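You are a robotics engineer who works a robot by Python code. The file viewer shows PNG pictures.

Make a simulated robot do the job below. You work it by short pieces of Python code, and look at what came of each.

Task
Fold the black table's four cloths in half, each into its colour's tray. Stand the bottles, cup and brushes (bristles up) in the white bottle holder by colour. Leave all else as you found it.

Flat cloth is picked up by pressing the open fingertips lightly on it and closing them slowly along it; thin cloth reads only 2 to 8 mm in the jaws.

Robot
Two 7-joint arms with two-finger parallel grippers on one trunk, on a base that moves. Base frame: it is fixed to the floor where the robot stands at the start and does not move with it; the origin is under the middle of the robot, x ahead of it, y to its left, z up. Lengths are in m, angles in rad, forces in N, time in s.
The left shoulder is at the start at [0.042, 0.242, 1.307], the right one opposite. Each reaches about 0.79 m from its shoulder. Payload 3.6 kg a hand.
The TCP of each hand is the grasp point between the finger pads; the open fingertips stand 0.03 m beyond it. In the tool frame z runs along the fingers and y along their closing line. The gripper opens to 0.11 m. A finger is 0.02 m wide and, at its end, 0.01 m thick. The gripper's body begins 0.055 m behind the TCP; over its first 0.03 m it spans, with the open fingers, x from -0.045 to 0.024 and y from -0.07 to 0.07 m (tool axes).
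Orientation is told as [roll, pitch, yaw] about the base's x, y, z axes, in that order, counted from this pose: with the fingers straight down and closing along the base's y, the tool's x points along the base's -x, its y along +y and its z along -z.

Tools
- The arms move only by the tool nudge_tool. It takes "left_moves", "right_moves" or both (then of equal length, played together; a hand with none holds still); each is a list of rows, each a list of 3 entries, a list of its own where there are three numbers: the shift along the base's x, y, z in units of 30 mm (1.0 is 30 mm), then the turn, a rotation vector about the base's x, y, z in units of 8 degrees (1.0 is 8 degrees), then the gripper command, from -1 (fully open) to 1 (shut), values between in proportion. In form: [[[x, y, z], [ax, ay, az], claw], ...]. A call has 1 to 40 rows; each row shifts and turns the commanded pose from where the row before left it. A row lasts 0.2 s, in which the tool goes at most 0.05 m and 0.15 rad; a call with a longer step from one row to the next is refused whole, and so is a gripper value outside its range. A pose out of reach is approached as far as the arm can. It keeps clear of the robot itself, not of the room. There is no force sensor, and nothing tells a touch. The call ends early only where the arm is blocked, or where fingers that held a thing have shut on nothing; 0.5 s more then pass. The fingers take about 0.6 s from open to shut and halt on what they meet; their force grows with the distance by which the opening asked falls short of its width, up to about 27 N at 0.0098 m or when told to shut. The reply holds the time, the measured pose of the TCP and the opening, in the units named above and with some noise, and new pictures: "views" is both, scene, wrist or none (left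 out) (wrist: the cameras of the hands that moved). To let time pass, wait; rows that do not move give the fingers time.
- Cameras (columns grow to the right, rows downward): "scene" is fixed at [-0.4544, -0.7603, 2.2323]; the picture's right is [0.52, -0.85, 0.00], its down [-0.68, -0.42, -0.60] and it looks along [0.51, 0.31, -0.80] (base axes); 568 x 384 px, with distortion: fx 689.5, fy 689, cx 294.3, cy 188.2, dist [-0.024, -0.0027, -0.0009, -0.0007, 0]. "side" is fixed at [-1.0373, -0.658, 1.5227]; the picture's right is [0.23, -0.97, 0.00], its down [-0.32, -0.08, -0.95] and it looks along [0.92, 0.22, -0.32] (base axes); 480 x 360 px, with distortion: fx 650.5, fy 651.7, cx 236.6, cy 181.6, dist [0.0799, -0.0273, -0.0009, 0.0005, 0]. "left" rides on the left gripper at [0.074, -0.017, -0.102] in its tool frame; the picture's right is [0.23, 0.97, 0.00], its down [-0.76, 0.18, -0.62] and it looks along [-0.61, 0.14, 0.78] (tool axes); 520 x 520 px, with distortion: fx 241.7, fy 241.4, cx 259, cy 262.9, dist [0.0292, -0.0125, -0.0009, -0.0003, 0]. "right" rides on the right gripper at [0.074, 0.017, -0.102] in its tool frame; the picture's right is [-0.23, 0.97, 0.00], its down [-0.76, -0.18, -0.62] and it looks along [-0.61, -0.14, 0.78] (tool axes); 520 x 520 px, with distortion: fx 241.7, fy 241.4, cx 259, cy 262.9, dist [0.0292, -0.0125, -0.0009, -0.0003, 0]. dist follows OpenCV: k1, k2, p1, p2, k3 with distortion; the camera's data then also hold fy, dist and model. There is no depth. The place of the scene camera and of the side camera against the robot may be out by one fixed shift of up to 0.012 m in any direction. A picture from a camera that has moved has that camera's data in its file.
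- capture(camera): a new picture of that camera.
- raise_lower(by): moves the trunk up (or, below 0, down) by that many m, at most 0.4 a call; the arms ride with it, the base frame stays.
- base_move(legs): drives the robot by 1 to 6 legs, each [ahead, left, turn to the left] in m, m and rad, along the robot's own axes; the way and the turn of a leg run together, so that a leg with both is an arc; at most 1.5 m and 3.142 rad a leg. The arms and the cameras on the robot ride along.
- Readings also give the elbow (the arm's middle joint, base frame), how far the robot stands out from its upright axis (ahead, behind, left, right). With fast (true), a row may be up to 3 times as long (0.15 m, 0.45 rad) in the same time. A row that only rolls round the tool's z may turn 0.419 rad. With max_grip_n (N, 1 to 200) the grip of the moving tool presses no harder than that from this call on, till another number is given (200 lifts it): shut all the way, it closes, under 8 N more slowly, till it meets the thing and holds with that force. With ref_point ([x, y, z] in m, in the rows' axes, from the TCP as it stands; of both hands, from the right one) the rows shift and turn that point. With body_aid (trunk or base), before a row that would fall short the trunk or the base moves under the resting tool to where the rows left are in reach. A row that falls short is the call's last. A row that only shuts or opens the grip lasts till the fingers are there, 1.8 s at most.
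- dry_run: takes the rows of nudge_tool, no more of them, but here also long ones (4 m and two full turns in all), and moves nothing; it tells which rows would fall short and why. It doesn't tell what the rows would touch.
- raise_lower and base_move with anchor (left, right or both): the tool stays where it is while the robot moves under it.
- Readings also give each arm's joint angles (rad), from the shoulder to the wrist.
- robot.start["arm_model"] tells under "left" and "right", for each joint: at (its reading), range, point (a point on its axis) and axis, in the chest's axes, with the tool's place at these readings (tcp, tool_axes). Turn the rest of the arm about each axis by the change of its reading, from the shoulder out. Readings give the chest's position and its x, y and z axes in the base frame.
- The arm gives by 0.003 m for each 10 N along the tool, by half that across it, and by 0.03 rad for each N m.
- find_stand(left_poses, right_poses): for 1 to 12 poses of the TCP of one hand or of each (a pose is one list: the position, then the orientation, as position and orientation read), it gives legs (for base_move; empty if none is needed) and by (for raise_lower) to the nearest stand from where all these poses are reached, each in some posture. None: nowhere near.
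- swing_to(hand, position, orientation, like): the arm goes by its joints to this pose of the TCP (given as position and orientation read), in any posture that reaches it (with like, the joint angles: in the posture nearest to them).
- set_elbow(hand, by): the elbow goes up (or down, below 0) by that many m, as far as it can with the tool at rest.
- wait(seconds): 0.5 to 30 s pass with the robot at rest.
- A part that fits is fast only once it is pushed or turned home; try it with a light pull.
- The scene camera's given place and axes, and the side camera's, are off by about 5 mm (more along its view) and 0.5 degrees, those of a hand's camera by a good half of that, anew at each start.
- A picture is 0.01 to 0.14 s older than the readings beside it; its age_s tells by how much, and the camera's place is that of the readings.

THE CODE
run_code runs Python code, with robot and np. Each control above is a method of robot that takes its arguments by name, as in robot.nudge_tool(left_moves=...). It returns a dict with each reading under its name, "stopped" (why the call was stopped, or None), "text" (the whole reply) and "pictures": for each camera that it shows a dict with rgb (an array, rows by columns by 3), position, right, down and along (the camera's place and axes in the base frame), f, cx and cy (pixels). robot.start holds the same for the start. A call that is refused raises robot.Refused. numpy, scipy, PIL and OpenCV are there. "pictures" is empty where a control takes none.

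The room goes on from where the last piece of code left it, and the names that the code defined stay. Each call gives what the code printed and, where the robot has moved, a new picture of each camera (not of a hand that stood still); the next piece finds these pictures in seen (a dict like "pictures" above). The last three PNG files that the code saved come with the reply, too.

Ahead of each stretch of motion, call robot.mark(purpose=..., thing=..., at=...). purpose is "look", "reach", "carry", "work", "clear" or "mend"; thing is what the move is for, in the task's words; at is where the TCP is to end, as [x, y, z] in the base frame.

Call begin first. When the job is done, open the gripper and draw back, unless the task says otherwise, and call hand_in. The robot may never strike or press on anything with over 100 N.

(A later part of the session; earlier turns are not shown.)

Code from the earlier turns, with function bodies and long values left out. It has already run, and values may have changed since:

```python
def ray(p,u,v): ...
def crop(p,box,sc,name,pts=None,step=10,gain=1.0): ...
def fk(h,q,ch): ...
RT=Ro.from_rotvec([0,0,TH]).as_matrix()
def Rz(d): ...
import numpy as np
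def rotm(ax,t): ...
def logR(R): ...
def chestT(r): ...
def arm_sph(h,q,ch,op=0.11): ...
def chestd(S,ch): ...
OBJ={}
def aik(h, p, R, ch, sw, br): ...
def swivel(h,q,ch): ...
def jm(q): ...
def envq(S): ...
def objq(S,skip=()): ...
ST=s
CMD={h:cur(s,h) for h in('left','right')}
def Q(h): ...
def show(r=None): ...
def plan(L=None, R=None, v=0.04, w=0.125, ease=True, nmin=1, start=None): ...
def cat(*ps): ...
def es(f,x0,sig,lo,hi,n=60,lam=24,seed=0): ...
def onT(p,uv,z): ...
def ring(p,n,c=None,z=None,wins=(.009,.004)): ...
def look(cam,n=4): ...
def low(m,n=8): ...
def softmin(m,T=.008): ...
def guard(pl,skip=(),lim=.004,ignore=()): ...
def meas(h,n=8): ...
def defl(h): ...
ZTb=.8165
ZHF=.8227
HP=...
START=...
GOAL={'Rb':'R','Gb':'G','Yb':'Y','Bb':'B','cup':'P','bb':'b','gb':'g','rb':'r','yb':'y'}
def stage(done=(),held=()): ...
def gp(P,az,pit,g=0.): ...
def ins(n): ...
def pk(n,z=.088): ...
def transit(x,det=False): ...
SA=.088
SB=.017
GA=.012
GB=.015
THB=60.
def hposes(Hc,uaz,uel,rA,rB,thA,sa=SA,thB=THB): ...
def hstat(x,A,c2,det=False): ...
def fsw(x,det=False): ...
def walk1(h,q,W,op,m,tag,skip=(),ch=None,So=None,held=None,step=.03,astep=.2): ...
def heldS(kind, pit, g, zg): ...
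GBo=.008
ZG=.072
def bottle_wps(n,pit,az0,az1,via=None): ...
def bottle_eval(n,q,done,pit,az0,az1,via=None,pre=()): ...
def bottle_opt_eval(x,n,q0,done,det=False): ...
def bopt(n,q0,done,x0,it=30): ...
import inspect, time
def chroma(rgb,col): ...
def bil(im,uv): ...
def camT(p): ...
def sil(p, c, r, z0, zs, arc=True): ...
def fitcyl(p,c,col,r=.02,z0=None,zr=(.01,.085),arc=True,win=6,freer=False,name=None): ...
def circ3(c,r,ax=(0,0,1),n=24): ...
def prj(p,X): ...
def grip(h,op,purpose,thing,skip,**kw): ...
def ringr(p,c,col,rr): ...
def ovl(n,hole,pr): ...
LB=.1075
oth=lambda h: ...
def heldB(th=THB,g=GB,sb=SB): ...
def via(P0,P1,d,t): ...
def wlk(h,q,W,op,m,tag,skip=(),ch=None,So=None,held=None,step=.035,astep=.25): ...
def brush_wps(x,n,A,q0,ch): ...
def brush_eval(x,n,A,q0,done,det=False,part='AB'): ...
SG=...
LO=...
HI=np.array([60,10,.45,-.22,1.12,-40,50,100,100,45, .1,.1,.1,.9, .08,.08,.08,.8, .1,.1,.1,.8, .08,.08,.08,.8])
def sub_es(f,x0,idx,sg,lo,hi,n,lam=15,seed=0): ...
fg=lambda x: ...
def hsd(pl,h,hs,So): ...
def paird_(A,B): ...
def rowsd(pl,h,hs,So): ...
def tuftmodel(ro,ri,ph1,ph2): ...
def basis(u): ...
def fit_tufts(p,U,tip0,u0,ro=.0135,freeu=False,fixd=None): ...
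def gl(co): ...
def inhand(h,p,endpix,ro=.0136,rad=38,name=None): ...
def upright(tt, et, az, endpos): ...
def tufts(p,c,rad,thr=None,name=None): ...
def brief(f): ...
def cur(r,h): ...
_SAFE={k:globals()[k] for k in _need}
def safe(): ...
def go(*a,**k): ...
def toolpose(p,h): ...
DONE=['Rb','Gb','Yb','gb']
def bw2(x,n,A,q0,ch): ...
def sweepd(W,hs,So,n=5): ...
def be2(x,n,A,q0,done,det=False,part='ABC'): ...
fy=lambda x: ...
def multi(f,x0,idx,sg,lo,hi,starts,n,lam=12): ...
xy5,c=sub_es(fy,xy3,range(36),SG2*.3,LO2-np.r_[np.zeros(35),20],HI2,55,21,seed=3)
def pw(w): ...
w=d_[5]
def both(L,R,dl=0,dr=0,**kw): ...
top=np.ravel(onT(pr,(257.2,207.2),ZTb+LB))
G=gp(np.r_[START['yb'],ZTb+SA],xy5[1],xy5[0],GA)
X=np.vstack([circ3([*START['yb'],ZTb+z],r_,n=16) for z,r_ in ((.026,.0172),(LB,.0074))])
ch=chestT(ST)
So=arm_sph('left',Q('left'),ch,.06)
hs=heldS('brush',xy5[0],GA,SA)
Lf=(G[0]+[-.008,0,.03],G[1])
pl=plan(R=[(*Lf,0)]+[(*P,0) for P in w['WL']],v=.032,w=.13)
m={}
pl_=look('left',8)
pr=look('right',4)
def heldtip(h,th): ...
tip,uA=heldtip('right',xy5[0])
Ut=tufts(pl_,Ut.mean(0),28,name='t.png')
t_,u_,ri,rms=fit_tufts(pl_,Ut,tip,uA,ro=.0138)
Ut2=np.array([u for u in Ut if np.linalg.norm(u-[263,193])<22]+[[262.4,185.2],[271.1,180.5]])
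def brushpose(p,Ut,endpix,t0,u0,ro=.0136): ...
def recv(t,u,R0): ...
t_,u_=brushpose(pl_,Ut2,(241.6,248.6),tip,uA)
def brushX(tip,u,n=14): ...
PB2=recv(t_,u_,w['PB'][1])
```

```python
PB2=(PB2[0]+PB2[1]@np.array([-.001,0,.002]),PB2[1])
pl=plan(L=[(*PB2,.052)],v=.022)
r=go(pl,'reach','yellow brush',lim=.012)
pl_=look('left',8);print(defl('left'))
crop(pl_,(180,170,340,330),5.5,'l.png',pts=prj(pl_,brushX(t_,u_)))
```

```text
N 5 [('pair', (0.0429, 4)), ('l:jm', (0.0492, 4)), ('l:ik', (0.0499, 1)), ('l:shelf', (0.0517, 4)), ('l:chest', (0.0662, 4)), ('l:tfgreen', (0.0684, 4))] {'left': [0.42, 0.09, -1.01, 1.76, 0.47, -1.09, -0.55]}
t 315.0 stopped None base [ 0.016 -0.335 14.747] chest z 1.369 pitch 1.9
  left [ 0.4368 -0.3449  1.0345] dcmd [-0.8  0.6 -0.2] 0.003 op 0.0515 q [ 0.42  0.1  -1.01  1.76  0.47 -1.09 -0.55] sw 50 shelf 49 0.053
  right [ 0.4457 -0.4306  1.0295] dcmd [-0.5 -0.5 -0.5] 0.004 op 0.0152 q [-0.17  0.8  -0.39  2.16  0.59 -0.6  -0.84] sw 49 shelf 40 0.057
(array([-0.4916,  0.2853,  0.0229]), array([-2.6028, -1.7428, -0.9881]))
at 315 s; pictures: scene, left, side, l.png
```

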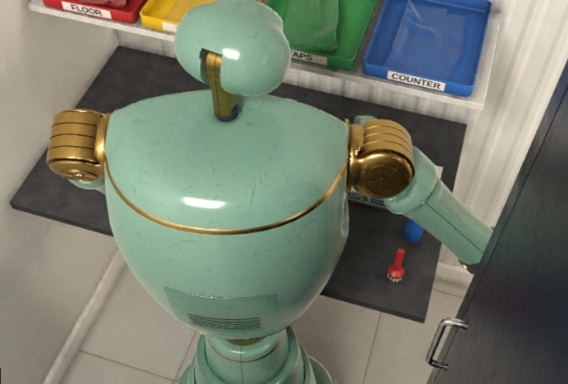

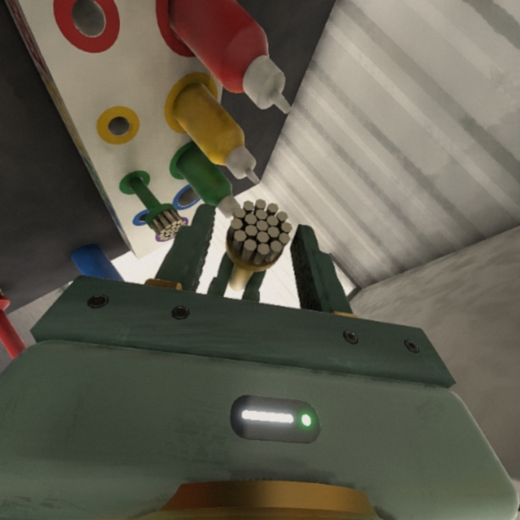

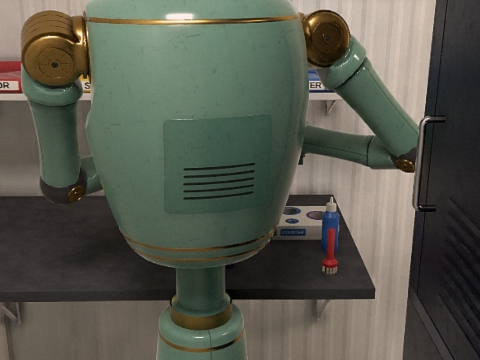

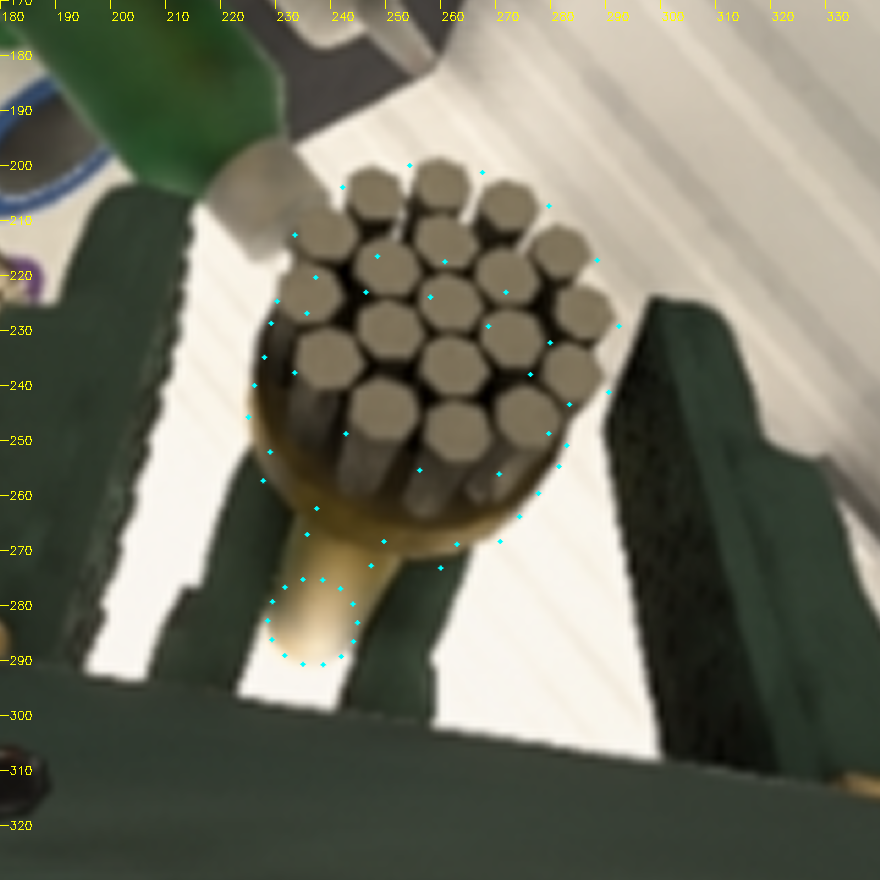

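```python
r=grip('left',0,'reach','yellow brush',(),max_grip_n=15);print(defl('left'),defl('right'))
if .032<ST['left_opening']<.037:
    p,R=CMD['right'][:2];RA2=(p-.042*R[:,2]-.025*uA,R)
    pl=cat({'right':[(p,R,.036)]*2},plan(R=[(*RA2,.045)],v=.035,start={'right':(p,R,.036)}))
    r=go(pl,'clear','yellow brush',lim=.012)
pl_=look('left',8);pr=look('right',6)
crop(pl_,(200,180,320,310),7,'l.png',step=5);crop(pr,(0,0,520,340),2,'r.png',step=20)
```

```text
N 1 [('pair', (0.038, 0)), ('l:jm', (0.0493, 0)), ('l:ik', (0.0496, 0)), ('l:shelf', (0.0517, 0)), ('l:chest', (0.0667, 0)), ('l:tfgreen', (0.0684, 0))] {'left': [0.42, 0.09, -1.01, 1.76, 0.47, -1.09, -0.55]}
t 316.3 stopped None base [ 0.016 -0.335 14.747] chest z 1.368 pitch 2.0
  left [ 0.4371 -0.3452  1.0344] dcmd [-0.5  0.3 -0.3] 0.005 op 0.0347 q [ 0.41  0.09 -1.    1.76  0.47 -1.1  -0.56] sw 49 shelf 49 0.052
  right [ 0.4455 -0.4309  1.0293] dcmd [-0.7 -0.7 -0.7] 0.003 op 0.0152 q [-0.17  0.8  -0.38  2.16  0.59 -0.6  -0.84] sw 49 shelf 40 0.056
(array([-0.1991,  0.0334, -0.0705]), array([-3.3966, -0.3329,  0.7495])) (array([-0.6119, -0.0988, -0.1873]), array([ 0.9987,  0.1122, -0.134 ]))
N 6 [('r:jm', (0.0238, 5)), ('pair', (0.0407, 1)), ('r:cab', (0.0421, 5)), ('r:ik', (0.0494, 4)), ('r:shelf', (0.052, 5)), ('r:tfblue', (0.0686, 5))] {'right': [-0.41, 0.99, -0.19, 2.28, 0.6, -0.47, -0.81]}
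t 318.2 stopped None base [ 0.016 -0.335 14.747] chest z 1.369 pitch 2.0
  left [ 0.4377 -0.345   1.0345] dcmd [ 0.1  0.5 -0.2] 0.003 op 0.0347 q [ 0.41  0.09 -1.    1.76  0.47 -1.1  -0.56] sw 49 shelf 49 0.052
  right [ 0.4222 -0.4825  1.0512] dcmd [-0.2 -0.3 -0.4] 0.002 op 0.0437 q [-0.42  0.97 -0.18  2.27  0.63 -0.47 -0.85] sw 54 cab 4 0.039
at 318 s; pictures: scene, right, left, side, l.png, r.png
```

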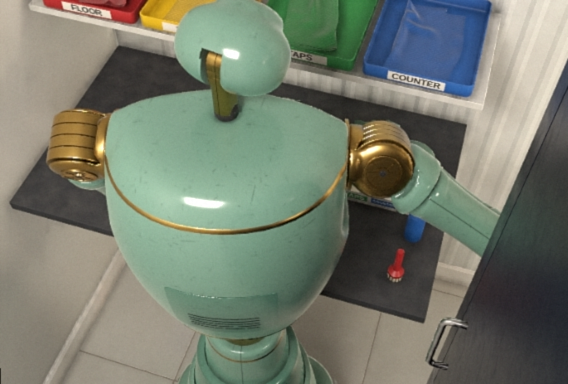

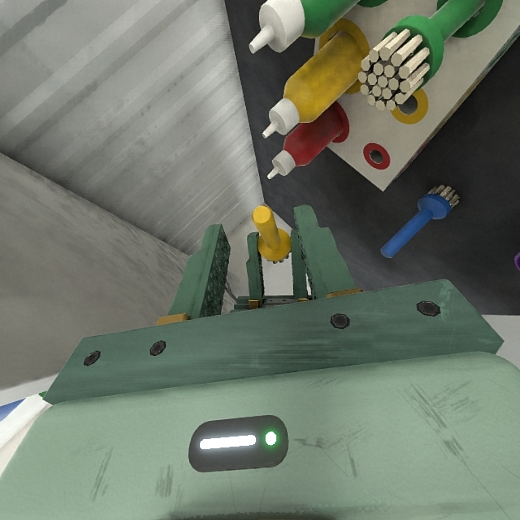

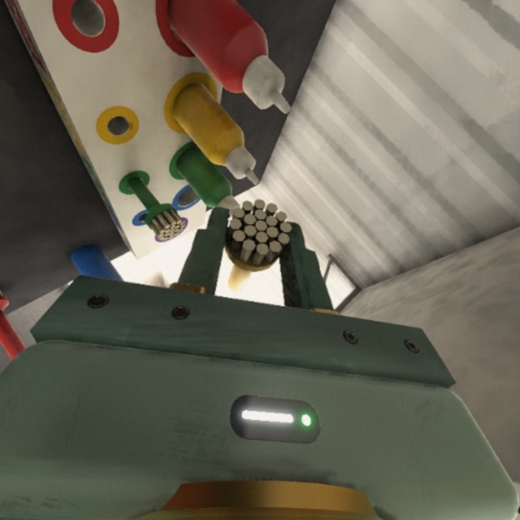

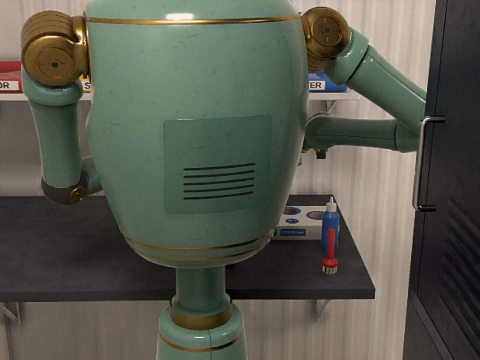

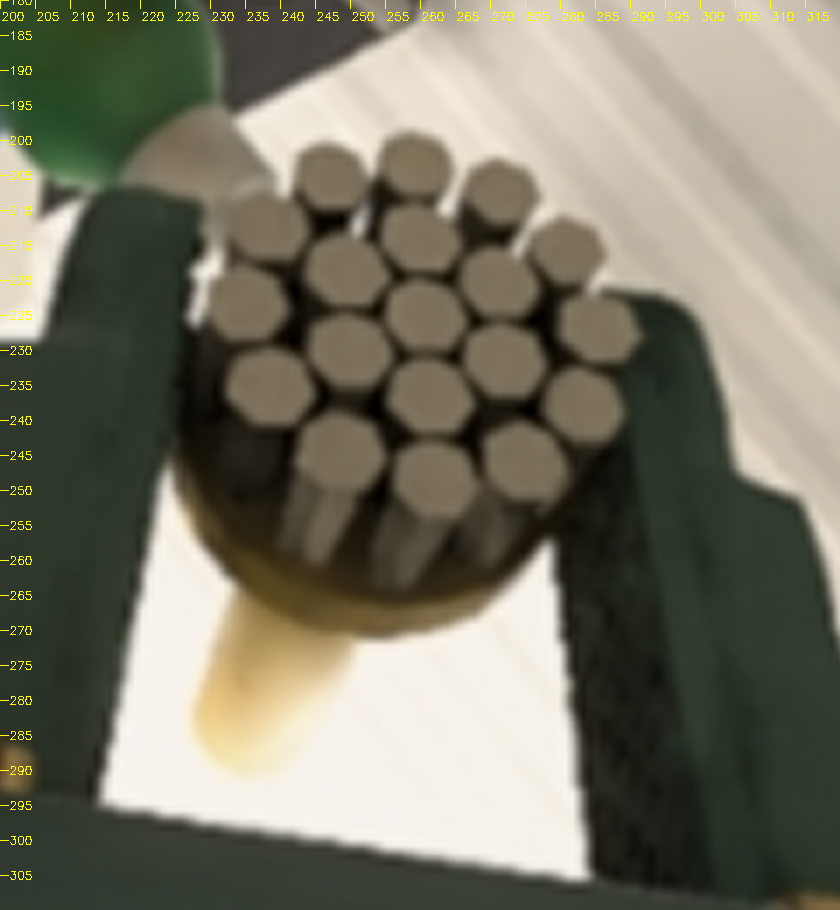

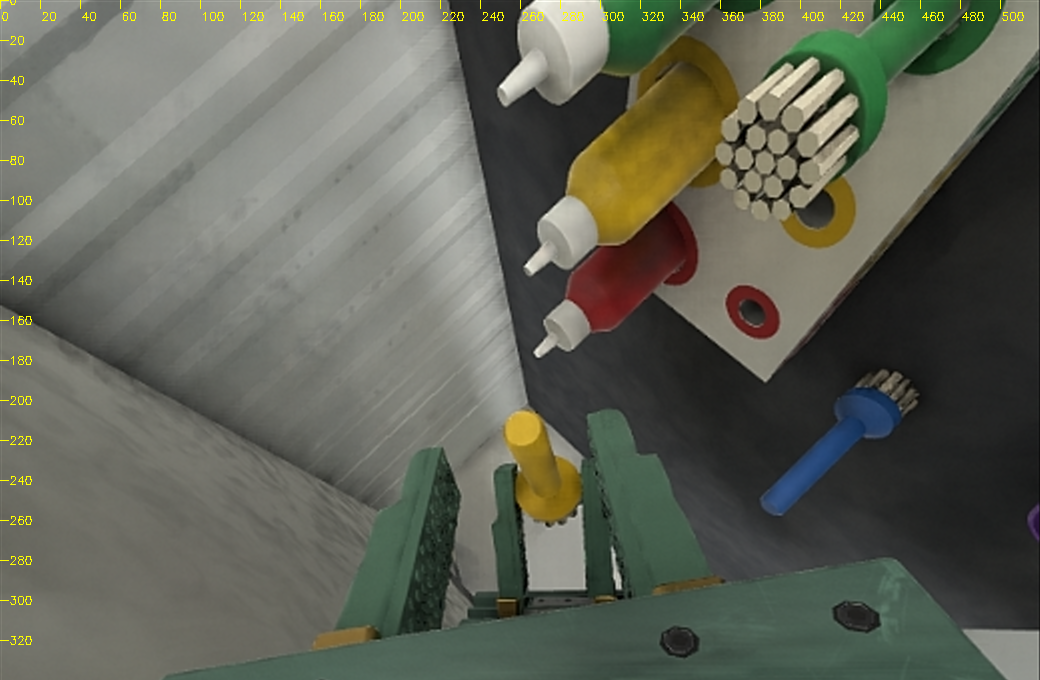

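```python
tt,et=inhand('left',pl_,(235.7,282.6),name='l.png')
HL={'y':(.4456,-.4082),'r':(.4449,-.3328)}
azI=xy5[9];hv=upright(tt,et,azI,[*HL['y'],.857+.014]);c0=CMD['left'][:2]
stage(DONE,['yb']);ch=chestT(ST);So=arm_sph('right',Q('right'),ch,.045)
def hbs(tt,et): return np.array([[*(tt+(et-tt)*s_/LB),r_] for s_,r_ in [(.008,.018),(.022,.018),(.05,.008),(.075,.008),(.1,.008)]])
hb=hbs(tt,et);vC=via(c0,hv,xy5[22:25],xy5[25])
pl=plan(L=[(*vC,0),(*hv,0)],v=.035,w=.135)
m={};wlk('left',Q('left'),pl['left'],.035,m,'c',held=hb,ch=ch,So=So);print(low(m,6),rowsd(pl,'left',hb,So));print([np.round(x[0]+x[1]@et,3).tolist() for x in pl['left']]);guard(pl)
for az in (-40,-30,-20,-13):
    E=upright(tt,et,az,[*HL['y'],ZHF+.002]);q=Q('left');q=wlk('left',q,[upright(tt,et,az,[*HL['y'],.87]),E],.05,{},'x',ch=ch);S=arm_sph('left',q,ch,.05);O=objq(S);i,j=np.unravel_index(O.argmin(),O.shape);print(az,list(OBJ)[j],i,O.min().round(3),chestd(S[3:],ch).min().round(3),q.round(2))
```

```text
tip [15.8 -0.5  6.4] end [-77.7  -0.9  59.5] theta 60.4 ytilt 0.2 rms 2.57
{'chh': 0.029, 'cobj': 0.046, 'cheld': 0.047, 'chand': 0.057, 'cpair': 0.06, 'csing': 0.064} [0.031 0.026 0.023 0.025 0.031 0.039 0.049 0.059 0.067 0.07  0.068 0.066 0.064 0.061 0.057 0.056 0.055]
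[[0.451, -0.443, 1.025], [0.445, -0.444, 1.017], [0.439, -0.444, 1.006], [0.434, -0.444, 0.995], [0.429, -0.443, 0.983], [0.426, -0.441, 0.972], [0.423, -0.439, 0.96], [0.422, -0.435, 0.949], [0.421, -0.432, 0.937], [0.422, -0.428, 0.926], [0.423, -0.424, 0.916], [0.426, -0.42, 0.905], [0.429, -0.417, 0.896], [0.433, -0.414, 0.887], [0.438, -0.411, 0.879], [0.443, -0.409, 0.874], [0.446, -0.408, 0.871]]
N 17 [('l:jm', (0.0465, 16)), ('l:bb#t', (0.0475, 12)), ('l:gb', (0.0481, 16)), ('l:Yb#c', (0.0485, 16)), ('l:ik', (0.0499, 10)), ('l:Yb', (0.0509, 16))] {'left': [0.92, 0.06, -1.81, 1.44, -0.02, -0.69, -1.61]}
-40 bb#t 43 0.016 0.088 [ 0.82  0.02 -1.8   1.26 -0.22 -0.56 -1.56]
-30 bb#t 39 0.009 0.076 [ 0.78 -0.03 -1.79  1.26 -0.18 -0.8  -1.41]
-20 bb#t 39 0.015 0.06 [ 0.74 -0.09 -1.79  1.22 -0.14 -1.02 -1.28]
-13 gb 25 0.019 0.046 [ 0.71 -0.15 -1.77  1.17 -0.11 -1.16 -1.19]
at 318 s; pictures: l.png
```

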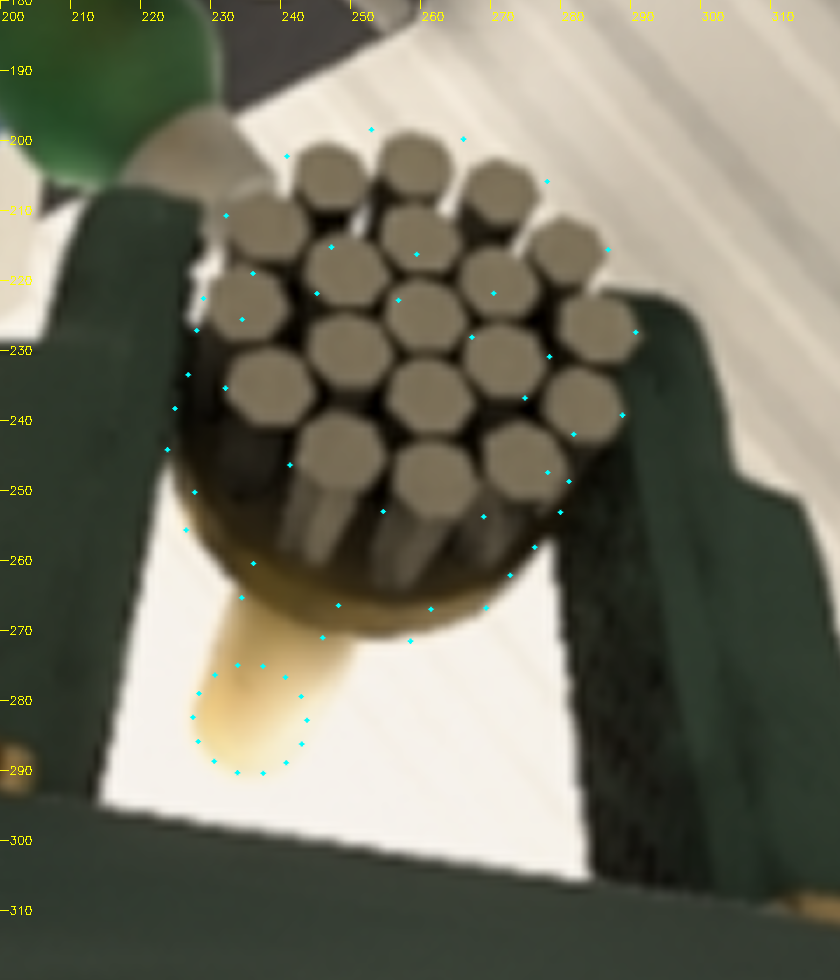

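```python
azI=-13;hv=upright(tt,et,azI,[*HL['y'],.857+.014]);vC=via(c0,hv,[0,.014,.011],.46)
pl=plan(L=[(*vC,0),(*hv,0)],v=.035,w=.135)
m={};wlk('left',Q('left'),pl['left'],.035,m,'c',held=hb,ch=ch,So=So);print(low(m,6),rowsd(pl,'left',hb,So))
if min(rowsd(pl,'left',hb,So))>.015:
    r=go(pl,'carry','yellow brush',lim=.015)
    pl_=look('left',8);pr=look('right',8);print(defl('left'))
    P,R=meas('left');en=P+R@et;print(en,(R@(tt-et)/LB).round(3),[ring(pl_,n) for n in 'ry'])
    X=np.vstack([circ3(en,.0076,n=12),circ3([*HL['y'],.857],.0183,n=24),circ3([*HL['y'],.857],.0095,n=16)])
    crop(pl_,(195,250,275,315),10,'l.png',pts=prj(pl_,X),step=5);crop(pl_,(195,250,275,315),10,'l2.png',step=5);crop(pr,(360,60,460,200),6,'r.png',pts=prj(pr,X),step=5)
```

```text
{'chh': 0.029, 'cobj': 0.042, 'cheld': 0.045, 'cpair': 0.046, 'chand': 0.057, 'cjm': 0.06} [0.031 0.028 0.027 0.031 0.038 0.048 0.058 0.068 0.074 0.072 0.07  0.067 0.063 0.059 0.056 0.055]
N 16 [('l:jm', (0.0302, 15)), ('pair', (0.0339, 14)), ('l:gb', (0.0489, 15)), ('l:Yb#c', (0.049, 15)), ('l:ik', (0.0499, 13)), ('l:bb#t', (0.0515, 14))] {'left': [0.74, -0.1, -1.71, 1.36, 0.01, -1.29, -1.28]}
t 321.7 stopped None base [ 0.016 -0.335 14.747] chest z 1.369 pitch 1.9
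  left [ 0.4326 -0.4053  0.9674] dcmd [ 0.2  0.5 -0.5] 0.005 op 0.0347 q [ 0.74 -0.1  -1.7   1.36  0.01 -1.29 -1.28] sw 100 shelf 55 0.085
  right [ 0.4223 -0.4826  1.0513] dcmd [-0.1 -0.4 -0.3] 0.001 op 0.0437 q [-0.42  0.97 -0.18  2.27  0.63 -0.47 -0.85] sw 54 cab 4 0.039
(array([ 0.8326,  0.8188, -0.4031]), array([-0.9906, -0.7459,  3.8527]))
[ 0.4465 -0.4074  0.8706] [-0.001  0.001  1.   ] [(array([ 0.4473, -0.3325,  0.857 ]), np.float64(0.01828155965673718), 27), (array([ 0.448 , -0.4085,  0.857 ]), np.float64(0.01824474233464048), 34)]
at 322 s; pictures: scene, left, side, l.png, l2.png, r.png
```

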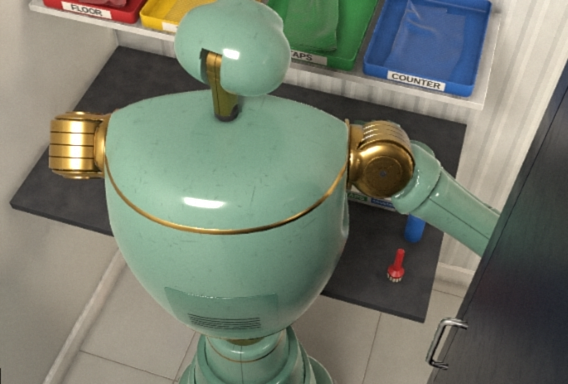

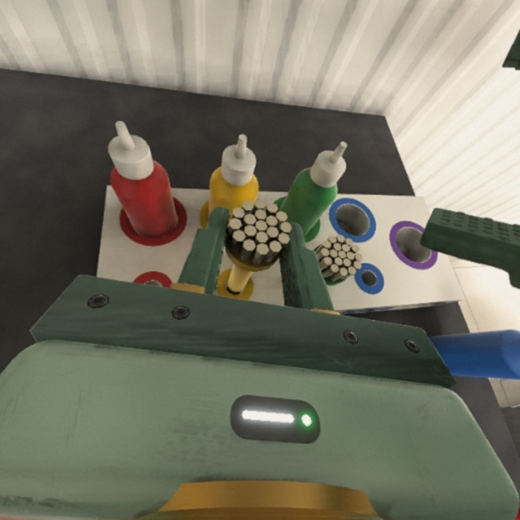

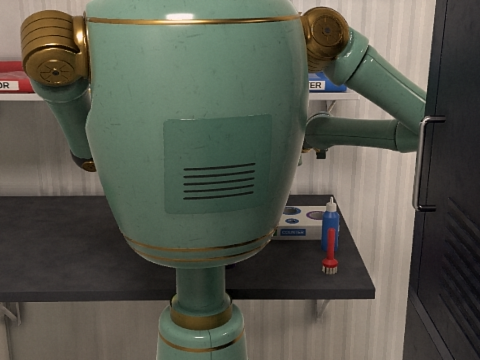

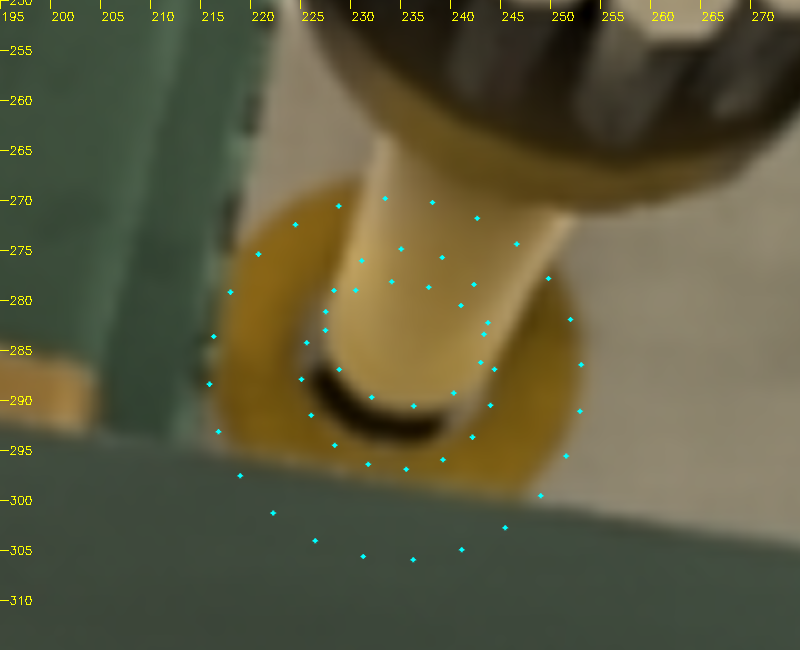

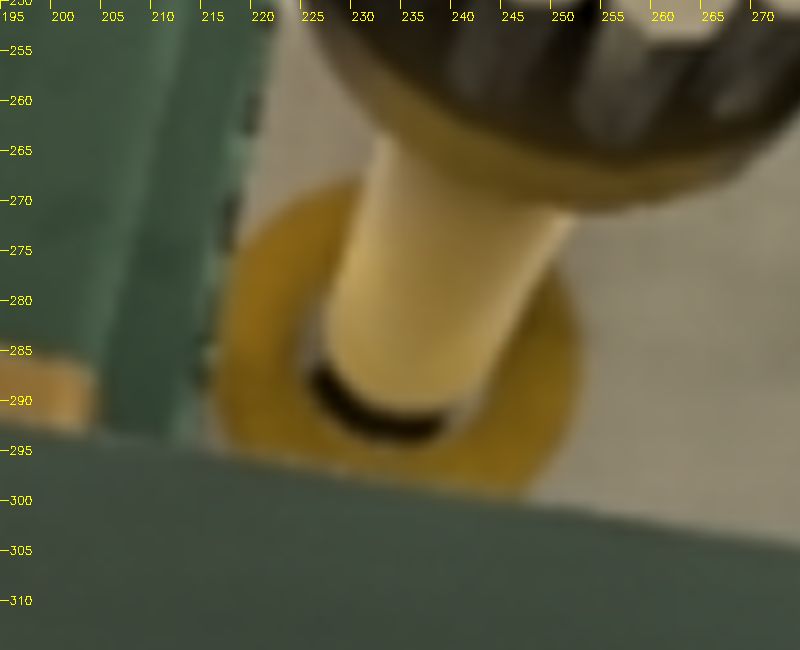

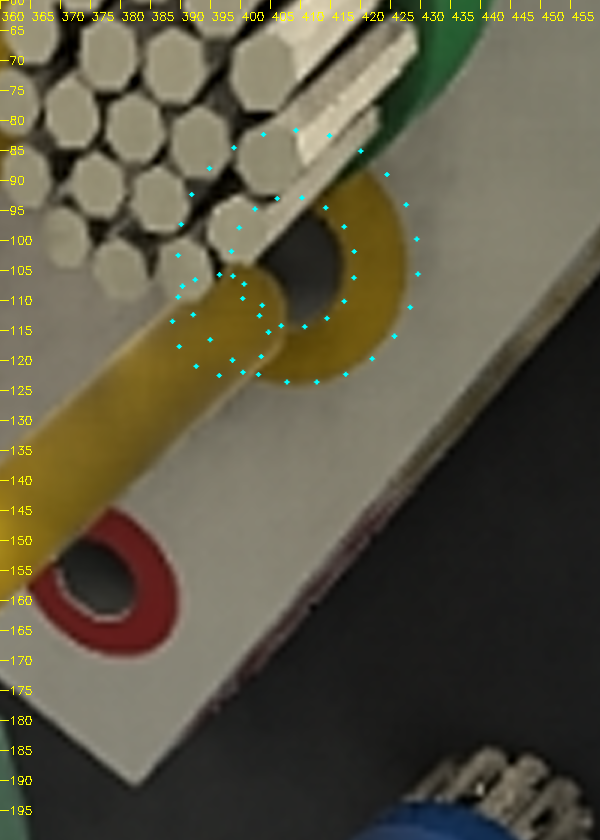

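```python
show()
p0,R0_=CMD['left'][:2];cor=np.array([.0004,-.001,0]);dz=.8283-en[2]
stage(DONE,['yb'])
pl=plan(L=[(p0+cor+[0,0,-.003],R0_,0),(p0+cor+[0,0,dz],R0_,0)],v=.011)
print([np.round(x[0]-p0+en,4).tolist() for x in pl['left']])
r=go(pl,'carry','yellow brush',lim=.012)
pl_=look('left',6);pr=look('right',6);print(defl('left'))
crop(pl_,(200,180,320,310),6,'l.png',step=5);crop(pr,(280,20,480,220),4,'r.png')
```

```text
t 321.7 stopped None base [ 0.016 -0.335 14.747] chest z 1.369 pitch 1.9
  left [ 0.4326 -0.4053  0.9674] dcmd [ 0.2  0.5 -0.5] 0.005 op 0.0347 q [ 0.74 -0.1  -1.7   1.36  0.01 -1.29 -1.28] sw 100 shelf 55 0.085
  right [ 0.4223 -0.4826  1.0513] dcmd [-0.1 -0.4 -0.3] 0.001 op 0.0437 q [-0.42  0.97 -0.18  2.27  0.63 -0.47 -0.85] sw 54 cab 4 0.039
[[0.4469, -0.4084, 0.867], [0.4469, -0.4084, 0.8595], [0.4469, -0.4084, 0.85], [0.4469, -0.4084, 0.8403], [0.4469, -0.4084, 0.8323], [0.4469, -0.4084, 0.8283]]
N 6 [('l:jm', (0.0257, 5)), ('l:bb#t', (0.0279, 5)), ('pair', (0.0342, 0)), ('l:Yb', (0.0395, 5)), ('l:gb', (0.0428, 5)), ('l:holder', (0.0463, 5))] {'left': [0.71, -0.14, -1.77, 1.19, -0.1, -1.17, -1.2]}
t 323.2 stopped None base [ 0.016 -0.335 14.747] chest z 1.369 pitch 2.0
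  left [ 0.4326 -0.4065  0.9251] dcmd [-0.3  0.2 -0.5] 0.005 op 0.0347 q [ 0.7  -0.14 -1.76  1.19 -0.1  -1.17 -1.21] sw 104 holder 11 0.046
  right [ 0.4223 -0.4824  1.0513] dcmd [-0.  -0.2 -0.3] 0.001 op 0.0437 q [-0.42  0.97 -0.18  2.27  0.63 -0.47 -0.85] sw 54 cab 4 0.039
(array([ 0.0052,  0.7103, -0.2236]), array([-1.1647, -0.0234,  4.9981]))
at 323 s; pictures: scene, left, side, l.png, r.png
```

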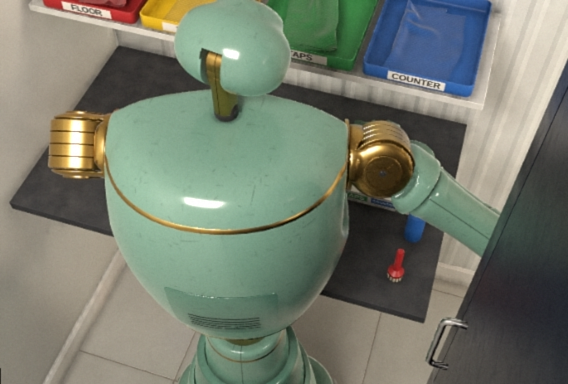

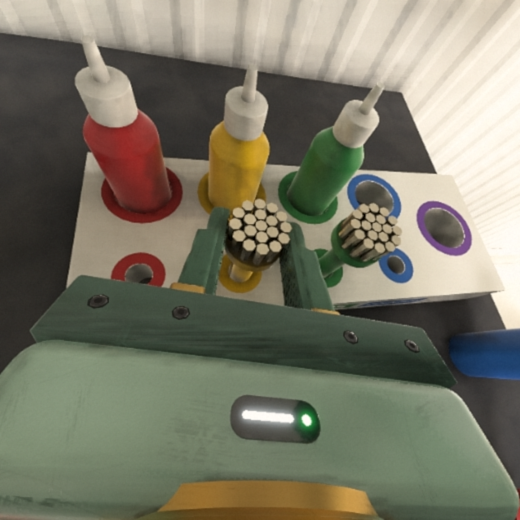

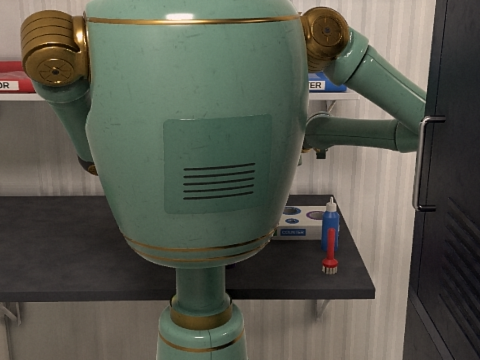

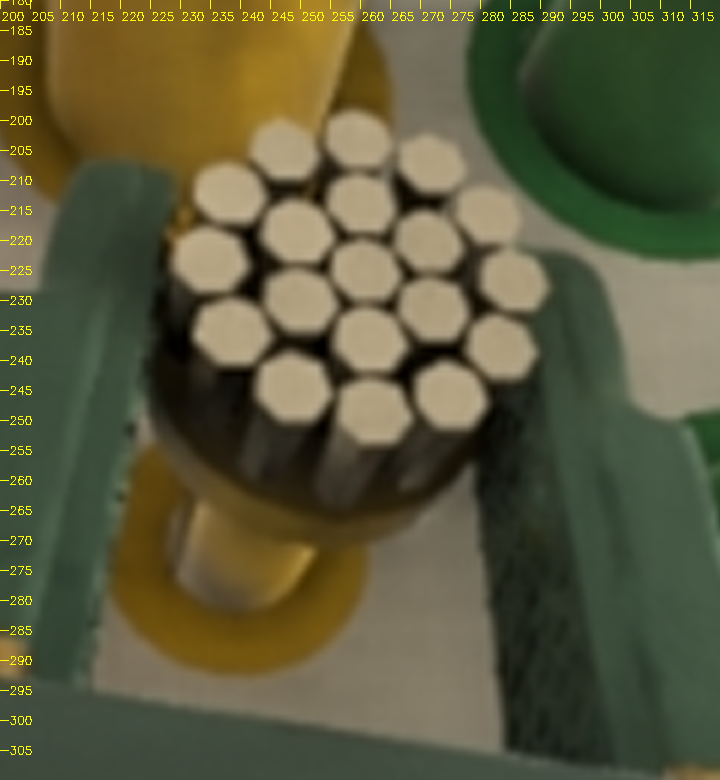

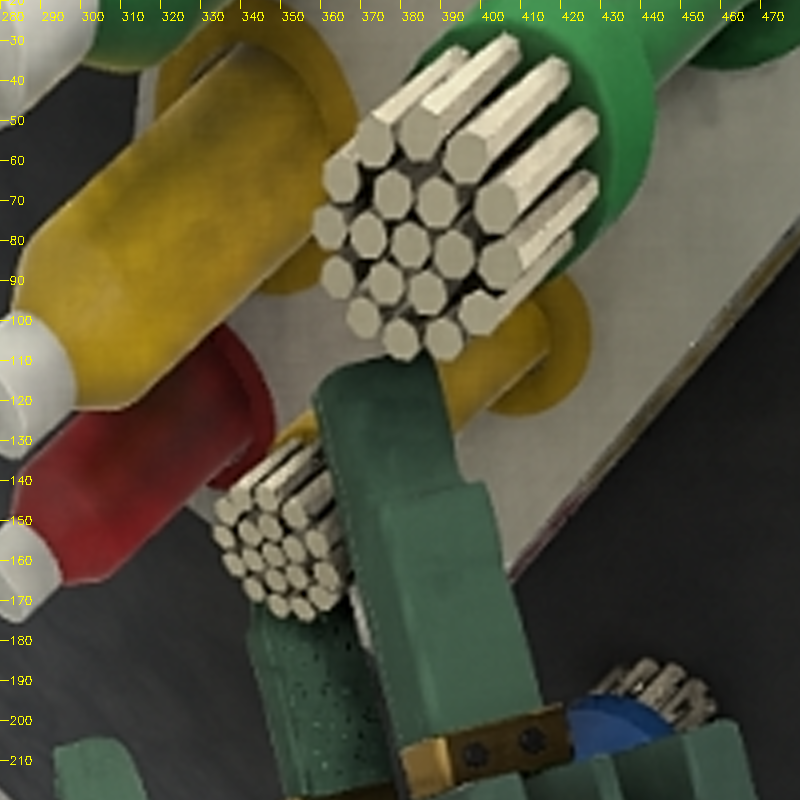

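```python
DONE=['Rb','Gb','Yb','gb','yb'];HP['y']=(.4478,-.4105)
START['Bb']=(.3635,-.650);START['rb']=(.2355,-.632);START['cup']=(.2655,-.386);START['bb']=(.3555,-.2955)
KIND={'Bb':('bottle',ZG,GBo,.062,.042,.054),'cup':('cup',.054,.018,.066,.046,.058)}
def ow(x,n,q0,ch):
    kind,zg,g,o0,o1,o2=KIND[n];pit,az0,az1=x[:3];s=np.r_[START[n],ZTb+zg];e=np.r_[HP[GOAL[n]],ZHF+zg];d0=Rz(az0)@[1,0,0];d1=Rz(az1)@[1,0,0]
    c0=fk('right',q0,ch)[:2];A0=gp(s-x[7]*d0+[0,0,x[8]],az0,pit,g);G=gp(s,az0,pit,g);vA=via(c0,A0,x[3:6],x[6])
    v2=gp(x[9:12],x[12],pit,g);v1=gp(np.r_[s[:2]+(x[9:11]-s[:2])*.08,s[2]+.6*(x[11]-s[2])],az0+(x[12]-az0)*.1,pit,g);hv=gp(e+[0,0,.045],az1,pit,g);E=gp(e,az1,pit,g)
    D=gp(e-x[13]*d1+[0,0,x[14]],az1,pit,g)
    return dict(c0=c0,WA=[vA,A0],G=G,WC=[v1,v2,hv],E=E,D=D)
def oe(x,n,q0,done,So=None,det=False):
    kind,zg,g,o0,o1,o2=KIND[n];ch=chestT(ST);w=ow(x,n,q0,ch);m={};q={}
    if len(x)>15 and abs(x[15])>1e-6:q0=aik('right',*w['c0'],ch,swivel('right',q0,ch)+np.radians(x[15]),-1)
    if q0 is None:return 1.
    stage(done);q['A0']=wlk('right',q0,w['WA'],o0,m,'A',ch=ch,So=So);q['G']=wlk('right',q['A0'],[w['G']],o0,m,'B',skip=(n,),ch=ch,So=So)
    stage(done,[n]);hs=heldS(kind,x[0],g,zg);q['v1']=wlk('right',q['G'],w['WC'][:1],o1,m,'L',held=hs,ch=ch,So=So);q['hv']=wlk('right',q['v1'],w['WC'][1:],o1,m,'C',held=hs,ch=ch,So=So);q['E']=wlk('right',q['hv'],[w['E']],o1,m,'i',held=hs,ch=ch,So=So)
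    stage(list(done)+[n]);q['D']=wlk('right',q['E'],[w['D']],o2,m,'D',skip=(n,),ch=ch,So=So);m['Chh']+=.035
    m['Bheld0']=objq(arm_sph('right',q['G'],ch,o0)[37:],[k.split('#')[0] for k in OBJ if k.split('#')[0]!=n]).min()+.02 if False else .1
    J=m.pop('_J');L=np.linalg.norm(np.diff([k[0] for k in [w['c0']]+w['WA']+[w['G']]+w['WC']+[w['E'],w['D']]],axis=0),axis=1).sum()
    c=-softmin({k:min(v,.05) for k,v in m.items()},.004)+.015*L+.0012*J+(.0001*abs(x[15]) if len(x)>15 else 0)
    return (c,low(m,10),round(L,3),round(J,2),q,w) if det else c
so=np.array([3,8,6,.015,.015,.015,.08,.008,.008,.012,.012,.008,6,.008,.008]);loo=np.array([35,-40,-20,-.1,-.12,-.06,.2,.03,.03,.3,-.7,.94,-30,.03,.03]);hio=np.array([60,100,70,.1,.1,.1,.9,.08,.1,.52,-.5,1.0,90,.07,.08])
xB0=np.array([48,25,15,0,-.02,.02,.55,.06,.05,.43,-.61,.955,20,.05,.045])
qR=Q('right');fb=lambda x:oe(x,'Bb',qR,DONE)
print(oe(xB0,'Bb',qR,DONE,det=True)[:4])
t0=time.time();xB1,c=es(fb,xB0,so,loo,hio,n=70,lam=18);d_=oe(xB1,'Bb',qR,DONE,det=True);print(time.time()-t0,np.round(xB1,3).tolist(),d_[:4]);stage(DONE)
print({k:(v.round(2).tolist(),round(np.degrees(swivel('right',v,chestT(ST))))) for k,v in d_[4].items()});pw(d_[5])
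```

```text
(np.float64(0.13183208761374177), {'Aarm': -0.116, 'Barm': -0.104, 'Larm': -0.082, 'Carm': -0.076, 'Darm': -0.008, 'Ajm': 0.006, 'Bjm': 0.007, 'Aobj': 0.008, 'Asing': 0.01, 'Bobj': 0.013}, np.float64(0.672), np.float64(4.38))
45.96452045440674 [49.568, 99.028, 14.026, -0.008, -0.029, 0.007, 0.266, 0.033, 0.088, 0.463, -0.618, 0.959, 9.419, 0.038, 0.038] (np.float64(0.007842917776928391), {'Asing': 0.01, 'Csing': 0.018, 'iobj': 0.024, 'Dobj': 0.026, 'Cobj': 0.028, 'Ajm': 0.029, 'Aarm': 0.032, 'Aobj': 0.032, 'Carm': 0.036, 'Bhand': 0.039}, np.float64(0.643), np.float64(6.05))
{'A0': ([-0.5, 1.37, -0.16, 1.53, -1.09, 1.27, -2.46], 73), 'G': ([-0.17, 1.08, -0.42, 1.33, -1.34, 1.3, -2.46], 57), 'v1': ([-0.41, 1.19, -0.23, 1.54, -1.18, 1.1, -2.25], 62), 'hv': ([0.17, 1.05, -0.84, 1.86, 0.09, -0.8, -1.61], 70), 'E': ([0.15, 0.94, -0.85, 1.7, -0.05, -0.7, -1.6], 66), 'D': ([0.02, 1.08, -0.79, 1.94, -0.03, -0.82, -1.5], 70)}
c0 [ 0.422 -0.482  1.052] z [ 0.59  0.65 -0.48] x [ 0.57 -0.76 -0.32]
WA [ 0.388 -0.614  1.023] z [ 0.44  0.82 -0.37] x [ 0.9  -0.42  0.13]
WA [ 0.37  -0.688  0.982] z [-0.12  0.75 -0.65] x [-0.1   0.64  0.76]
G [ 0.364 -0.656  0.894] z [-0.12  0.75 -0.65] x [-0.1   0.64  0.76]
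WC [ 0.371 -0.653  0.936] z [-0.    0.76 -0.65] x [-0.    0.65  0.76]
WC [ 0.457 -0.619  0.964] z [ 0.75  0.12 -0.65] x [0.64 0.11 0.76]
WC [ 0.517 -0.562  0.945] z [ 0.74  0.18 -0.65] x [0.63 0.16 0.76]
E [ 0.517 -0.562  0.9  ] z [ 0.74  0.18 -0.65] x [0.63 0.16 0.76]
D [ 0.481 -0.571  0.938] z [ 0.74  0.18 -0.65] x [0.63 0.16 0.76]
at 323 s; pictures: none, as the robot has not moved
```

```python
so2=np.r_[so,6];loo2=np.r_[loo,0];hio2=np.r_[hio,70];res_=[]
for az0,dsw,pit_ in ((0,30,45),(25,45,48)):
    x=np.r_[xB0,dsw];x[1]=az0;x[0]=pit_;t0=time.time();x,c=es(fb,x,so2,loo2,hio2,n=55,lam=18,seed=1);d_=oe(x,'Bb',qR,DONE,det=True);print(round(time.time()-t0),np.round(x,3).tolist(),d_[:4]);res_.append((c,x))
    print({k:(v.round(2).tolist(),round(np.degrees(swivel('right',v,chestT(ST))))) for k,v in d_[4].items()})
stage(DONE)
```

```text
31 [38.163, -8.598, 17.488, -0.072, -0.052, -0.058, 0.744, 0.046, 0.05, 0.442, -0.603, 0.941, -1.635, 0.07, 0.043, 10.703] (np.float64(-0.007635048962488839), {'iobj': 0.026, 'Cobj': 0.027, 'Dobj': 0.031, 'Ajm': 0.033, 'Aobj': 0.033, 'Bobj': 0.034, 'Carm': 0.034, 'Aarm': 0.036, 'Barm': 0.038, 'ihand': 0.039}, np.float64(0.653), np.float64(2.71))
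{'A0': ([-0.66, 1.22, -0.51, 2.32, -0.01, -1.31, -0.95], 72), 'G': ([-0.45, 1.09, -0.58, 2.07, 0.01, -1.13, -1.12], 66), 'v1': ([-0.46, 1.17, -0.53, 2.17, 0.1, -1.19, -1.11], 69), 'hv': ([0.22, 1.04, -0.77, 1.86, 0.58, -0.89, -2.0], 68), 'E': ([0.2, 0.95, -0.8, 1.71, 0.48, -0.78, -2.04], 65), 'D': ([-0.05, 1.16, -0.68, 2.04, 0.37, -0.86, -1.8], 71)}
29 [56.76, 39.355, 18.245, -0.002, -0.02, 0.012, 0.885, 0.03, 0.1, 0.469, -0.596, 0.94, 24.846, 0.061, 0.032, 24.39] (np.float64(-0.006087087922394098), {'iobj': 0.026, 'Cobj': 0.027, 'Bobj': 0.032, 'Dobj': 0.035, 'Lobj': 0.037, 'Asing': 0.037, 'Aobj': 0.037, 'ihand': 0.041, 'iheld': 0.042, 'Cheld': 0.042}, np.float64(0.647), np.float64(3.41))
{'A0': ([-0.34, 1.69, -1.08, 2.05, -1.4, -0.92, -0.19], 94), 'G': ([-0.24, 1.31, -1.0, 1.71, -1.66, -0.67, -0.18], 81), 'v1': ([-0.28, 1.4, -0.95, 1.84, -1.5, -0.67, -0.29], 83), 'hv': ([0.2, 1.08, -0.96, 1.82, -0.29, -0.68, -1.33], 74), 'E': ([0.16, 0.97, -0.94, 1.65, -0.46, -0.59, -1.27], 70), 'D': ([-0.04, 1.14, -0.88, 1.91, -0.5, -0.73, -1.14], 74)}
at 323 s; pictures: none, as the robot has not moved
```

```python
xa_=res_[0][1].copy();xa_[15]=0
xB2,c=sub_es(fb,xa_,range(15),so2*.6,loo2,hio2,50,18,seed=2);d_=oe(xB2,'Bb',qR,DONE,det=True);print(np.round(xB2,3).tolist(),d_[:4]);print({k:(v.round(2).tolist(),round(np.degrees(swivel('right',v,chestT(ST))))) for k,v in d_[4].items()})
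qDb=d_[4]['D'];D2=DONE+['Bb'];fc=lambda x:oe(x,'cup',qDb,D2)
loc=np.array([15,-40,-40,-.1,-.1,-.06,.2,.0,.03,.3,-.7,.925,-30,.02,.03,0]);hic=np.array([55,110,70,.1,.1,.1,.9,.08,.1,.52,-.45,1.0,90,.07,.08,60])
xc0=np.array([33,55,15,-.02,-.02,.03,.5,.03,.055,.36,-.57,.94,35,.04,.05,0])
t0=time.time();xC1,c=sub_es(fc,xc0,range(15),so2,loc,hic,55,18);d_=oe(xC1,'cup',qDb,D2,det=True);print(round(time.time()-t0),np.round(xC1,3).tolist(),d_[:4]);print({k:(v.round(2).tolist(),round(np.degrees(swivel('right',v,chestT(ST))))) for k,v in d_[4].items()});stage(DONE)
```

```text
[35.0, 7.812, 17.049, -0.06, -0.048, -0.033, 0.9, 0.039, 0.048, 0.413, -0.605, 0.94, 5.052, 0.058, 0.056, 0.0] (np.float64(-0.0044772053662799054), {'Aobj': 0.022, 'Aarm': 0.025, 'Carm': 0.025, 'iobj': 0.026, 'Ajm': 0.027, 'Cobj': 0.027, 'Dobj': 0.029, 'Barm': 0.032, 'Bobj': 0.036, 'ihand': 0.038}, np.float64(0.644), np.float64(2.64))
{'A0': ([-0.99, 1.27, -0.13, 2.26, -0.07, -0.89, -1.31], 71), 'G': ([-0.59, 1.14, -0.4, 2.04, 0.03, -0.8, -1.51], 65), 'v1': ([-0.64, 1.22, -0.34, 2.15, 0.09, -0.87, -1.46], 70), 'hv': ([0.16, 0.98, -0.64, 1.85, 0.71, -1.0, -2.12], 62), 'E': ([0.15, 0.9, -0.68, 1.71, 0.61, -0.88, -2.17], 60), 'D': ([-0.06, 1.12, -0.56, 2.05, 0.59, -0.98, -1.96], 67)}
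30 [35.374, 70.754, 23.062, 0.052, -0.065, 0.031, 0.441, 0.049, 0.034, 0.42, -0.578, 0.926, 38.149, 0.02, 0.031, 0.0] (np.float64(-0.013259289055334088), {'ihand': 0.028, 'Aobj': 0.039, 'Chand': 0.042, 'iobj': 0.043, 'Cobj': 0.043, 'Dhand': 0.044, 'Cheld': 0.045, 'ising': 0.047, 'iheld': 0.047, 'Dsing': 0.049}, np.float64(0.762), np.float64(1.98))
{'A0': ([-0.15, 1.02, -0.97, 2.25, 0.39, -0.78, -2.68], 73), 'G': ([-0.04, 0.82, -1.02, 2.08, 0.44, -0.83, -2.74], 69), 'v1': ([-0.06, 0.9, -0.96, 2.21, 0.47, -0.91, -2.65], 69), 'hv': ([-0.09, 1.24, -0.58, 1.86, 0.66, -0.59, -2.25], 72), 'E': ([-0.06, 1.12, -0.63, 1.71, 0.61, -0.52, -2.34], 67), 'D': ([-0.2, 1.24, -0.53, 1.86, 0.56, -0.54, -2.21], 71)}
at 323 s; pictures: none, as the robot has not moved
```

```python
xa_=res_[0][1].copy();xa_[15]=14
xB3,c=sub_es(fb,xa_,range(15),so2*.4,loo2,hio2,30,18,seed=2);d_=oe(xB3,'Bb',qR,DONE,det=True);print(np.round(xB3,3).tolist(),d_[:4])
qDb=d_[4]['D'];d_=oe(xC1,'cup',qDb,D2,det=True);print(d_[:4]);qDc=d_[4]['D'];D3=D2+['cup']
p,R=CMD['left'][:2];DrYb=(p-.038*(Rz(azI)@[1,0,0])+[0,0,.04],R)
stage(DONE);m={};qDl=walk1('left',Q('left'),[DrYb],.05,m,'D',skip=('yb',),step=.01);print(low(m,4))
q0b={'left':qDl,'right':qDc};fbb=lambda x:be2(x,'bb','left',q0b,D3)
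xb0=np.array([33,-30,.43,-.44,1.015,-82,0,55,45,5, -.01,0,.04,.5, 0,.03,.02,.5, -.02,0,.02,.5, 0,0,.01,.45])
t0=time.time();xb1,c=sub_es(fbb,xb0,list(range(10))+[12,15,16,18,20],SG*.8,LO,HI,55,16);d_=be2(xb1,'bb','left',q0b,D3,True);print(round(time.time()-t0),np.round(xb1,3).tolist(),d_[:4]);stage(DONE)
print({k:v.round(2).tolist() for k,v in d_[4].items()})
```

```text
[38.951, -8.046, 17.297, -0.073, -0.058, -0.06, 0.687, 0.045, 0.056, 0.444, -0.596, 0.94, 3.723, 0.07, 0.037, 14.0] (np.float64(-0.007616156199261457), {'iobj': 0.026, 'Cobj': 0.027, 'Dobj': 0.031, 'Aobj': 0.034, 'Bobj': 0.035, 'Ajm': 0.035, 'Carm': 0.037, 'Asing': 0.039, 'ihand': 0.039, 'Barm': 0.042}, np.float64(0.654), np.float64(2.8))
(np.float64(-0.013309291630731222), {'ihand': 0.028, 'Aobj': 0.04, 'Chand': 0.042, 'iobj': 0.043, 'Cobj': 0.043, 'ising': 0.043, 'Dhand': 0.044, 'Dsing': 0.044, 'Cheld': 0.045, 'Asing': 0.047}, np.float64(0.754), np.float64(1.99))
{'Dobj': 0.029, 'Djm': 0.042, 'Dch': 0.044, 'Dhand': 0.076}
47 [25.468, -33.886, 0.375, -0.525, 0.962, -80.136, -0.354, 60.452, 75.584, 8.893, -0.01, 0.0, 0.024, 0.5, 0.0, 0.034, 0.021, 0.5, -0.025, 0.0, 0.04, 0.5, 0.0, 0.0, 0.01, 0.45] (np.float64(-0.011186716512630208), {'Aobj': 0.032, 'iobj': 0.033, 'pobj': 0.037, 'Ach': 0.039, 'cobj': 0.039, 'cheld': 0.04, 'phand': 0.045, 'psing': 0.045, 'hobj': 0.045, 'Dobj': 0.046}, np.float64(0.551), np.float64(6.15))
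{'pre': [-0.07, 1.6, -0.65, 2.23, 1.55, -0.5, -0.9], 'A0': [0.93, 0.34, -1.66, 1.92, 0.94, -1.43, -1.87], 'G': [0.86, 0.26, -1.69, 1.71, 0.83, -1.26, -1.97], 'Lf': [0.9, 0.29, -1.67, 1.81, 0.89, -1.35, -1.93], 'PA': [0.36, 0.05, -1.14, 1.45, 1.14, -0.55, -1.18], 'PB': [-0.06, 1.3, -0.63, 2.12, 1.39, -0.71, -0.8], 'RA': [0.32, 0.26, -1.1, 1.69, 1.18, -0.61, -1.11], 'hv': [-0.09, 1.1, -0.87, 2.1, -0.36, -1.11, -1.08], 'E': [-0.08, 1.0, -0.91, 1.93, -0.5, -1.03, -1.03], 'D': [-0.21, 1.11, -0.88, 2.13, -0.48, -1.16, -0.99]}
at 323 s; pictures: none, as the robot has not moved
```

```python
stage(DONE);p,R=CMD['left'][:2]
pl=cat({'left':[(p,R,.048)]*2},plan(L=[(*DrYb,.048)],v=.03,start={'left':(p,R,.048)}))
r=go(pl,'clear','yellow brush',skip=('yb',),lim=.012)
pl_=look('left',6);crop(pl_,(0,60,520,400),2,'l.png',step=20)
ch=chestT(ST);q=Q('right');q2=aik('right',*CMD['right'][:2],ch,swivel('right',q,ch)+np.radians(14),-1)
print(arm_sph('right',q,ch)[4],arm_sph('right',q2,ch)[4],envq(arm_sph('right',q2,ch)).min(),jm(q2),q2.round(2),ST['right_elbow'])
# the waiting left hand against the right hand's next two jobs
wb=bw2(xb1,'bb','left',{'left':Q('left'),'right':qDc},ch);qw=wlk('left',Q('left'),wb['WA'],.04,{},'A',ch=ch);Sw=arm_sph('left',qw,ch,.04)
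print(oe(xB3,'Bb',Q('right'),DONE,So=Sw,det=True)[1]);print(oe(xC1,'cup',qDb,D2,So=Sw,det=True)[1]);stage(DONE)
```

```text
N 6 [('l:gb', (0.0191, 1)), ('l:jm', (0.0257, 1)), ('l:bb#t', (0.0263, 0)), ('l:gb#t', (0.0309, 1)), ('l:Yb', (0.04, 0)), ('l:chest', (0.0438, 5))] {'left': [0.67, -0.04, -1.71, 1.49, -0.02, -1.38, -1.27]}
t 325.0 stopped None base [ 0.016 -0.335 14.747] chest z 1.369 pitch 1.9
  left [ 0.3954 -0.3979  0.9653] dcmd [-0.4  0.3 -0.3] 0.005 op 0.0476 q [ 0.67 -0.03 -1.71  1.5  -0.02 -1.38 -1.28] sw 101 holder 11 0.086
  right [ 0.4223 -0.4826  1.0513] dcmd [-0.1 -0.4 -0.3] 0.001 op 0.0437 q [-0.42  0.97 -0.18  2.27  0.63 -0.47 -0.85] sw 54 cab 4 0.039
[ 0.121  -0.8195  1.1938  0.05  ] [ 0.1649 -0.8376  1.2357  0.05  ] 0.051556602514284594 0.23896274981639642 [-0.28  1.18 -0.42  2.27  0.13 -0.4  -0.25] [0.3089, -0.7691, 1.1939]
{'iobj': 0.026, 'Cobj': 0.027, 'Dobj': 0.031, 'Aobj': 0.034, 'Bobj': 0.035, 'Ajm': 0.035, 'Carm': 0.037, 'Asing': 0.039, 'ihand': 0.039, 'Barm': 0.042}
{'ihand': 0.028, 'Aobj': 0.04, 'Chand': 0.042, 'iobj': 0.043, 'Cobj': 0.043, 'ising': 0.043, 'Dhand': 0.044, 'Dsing': 0.044, 'Cheld': 0.045, 'Asing': 0.047}
at 325 s; pictures: scene, left, side, l.png
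```

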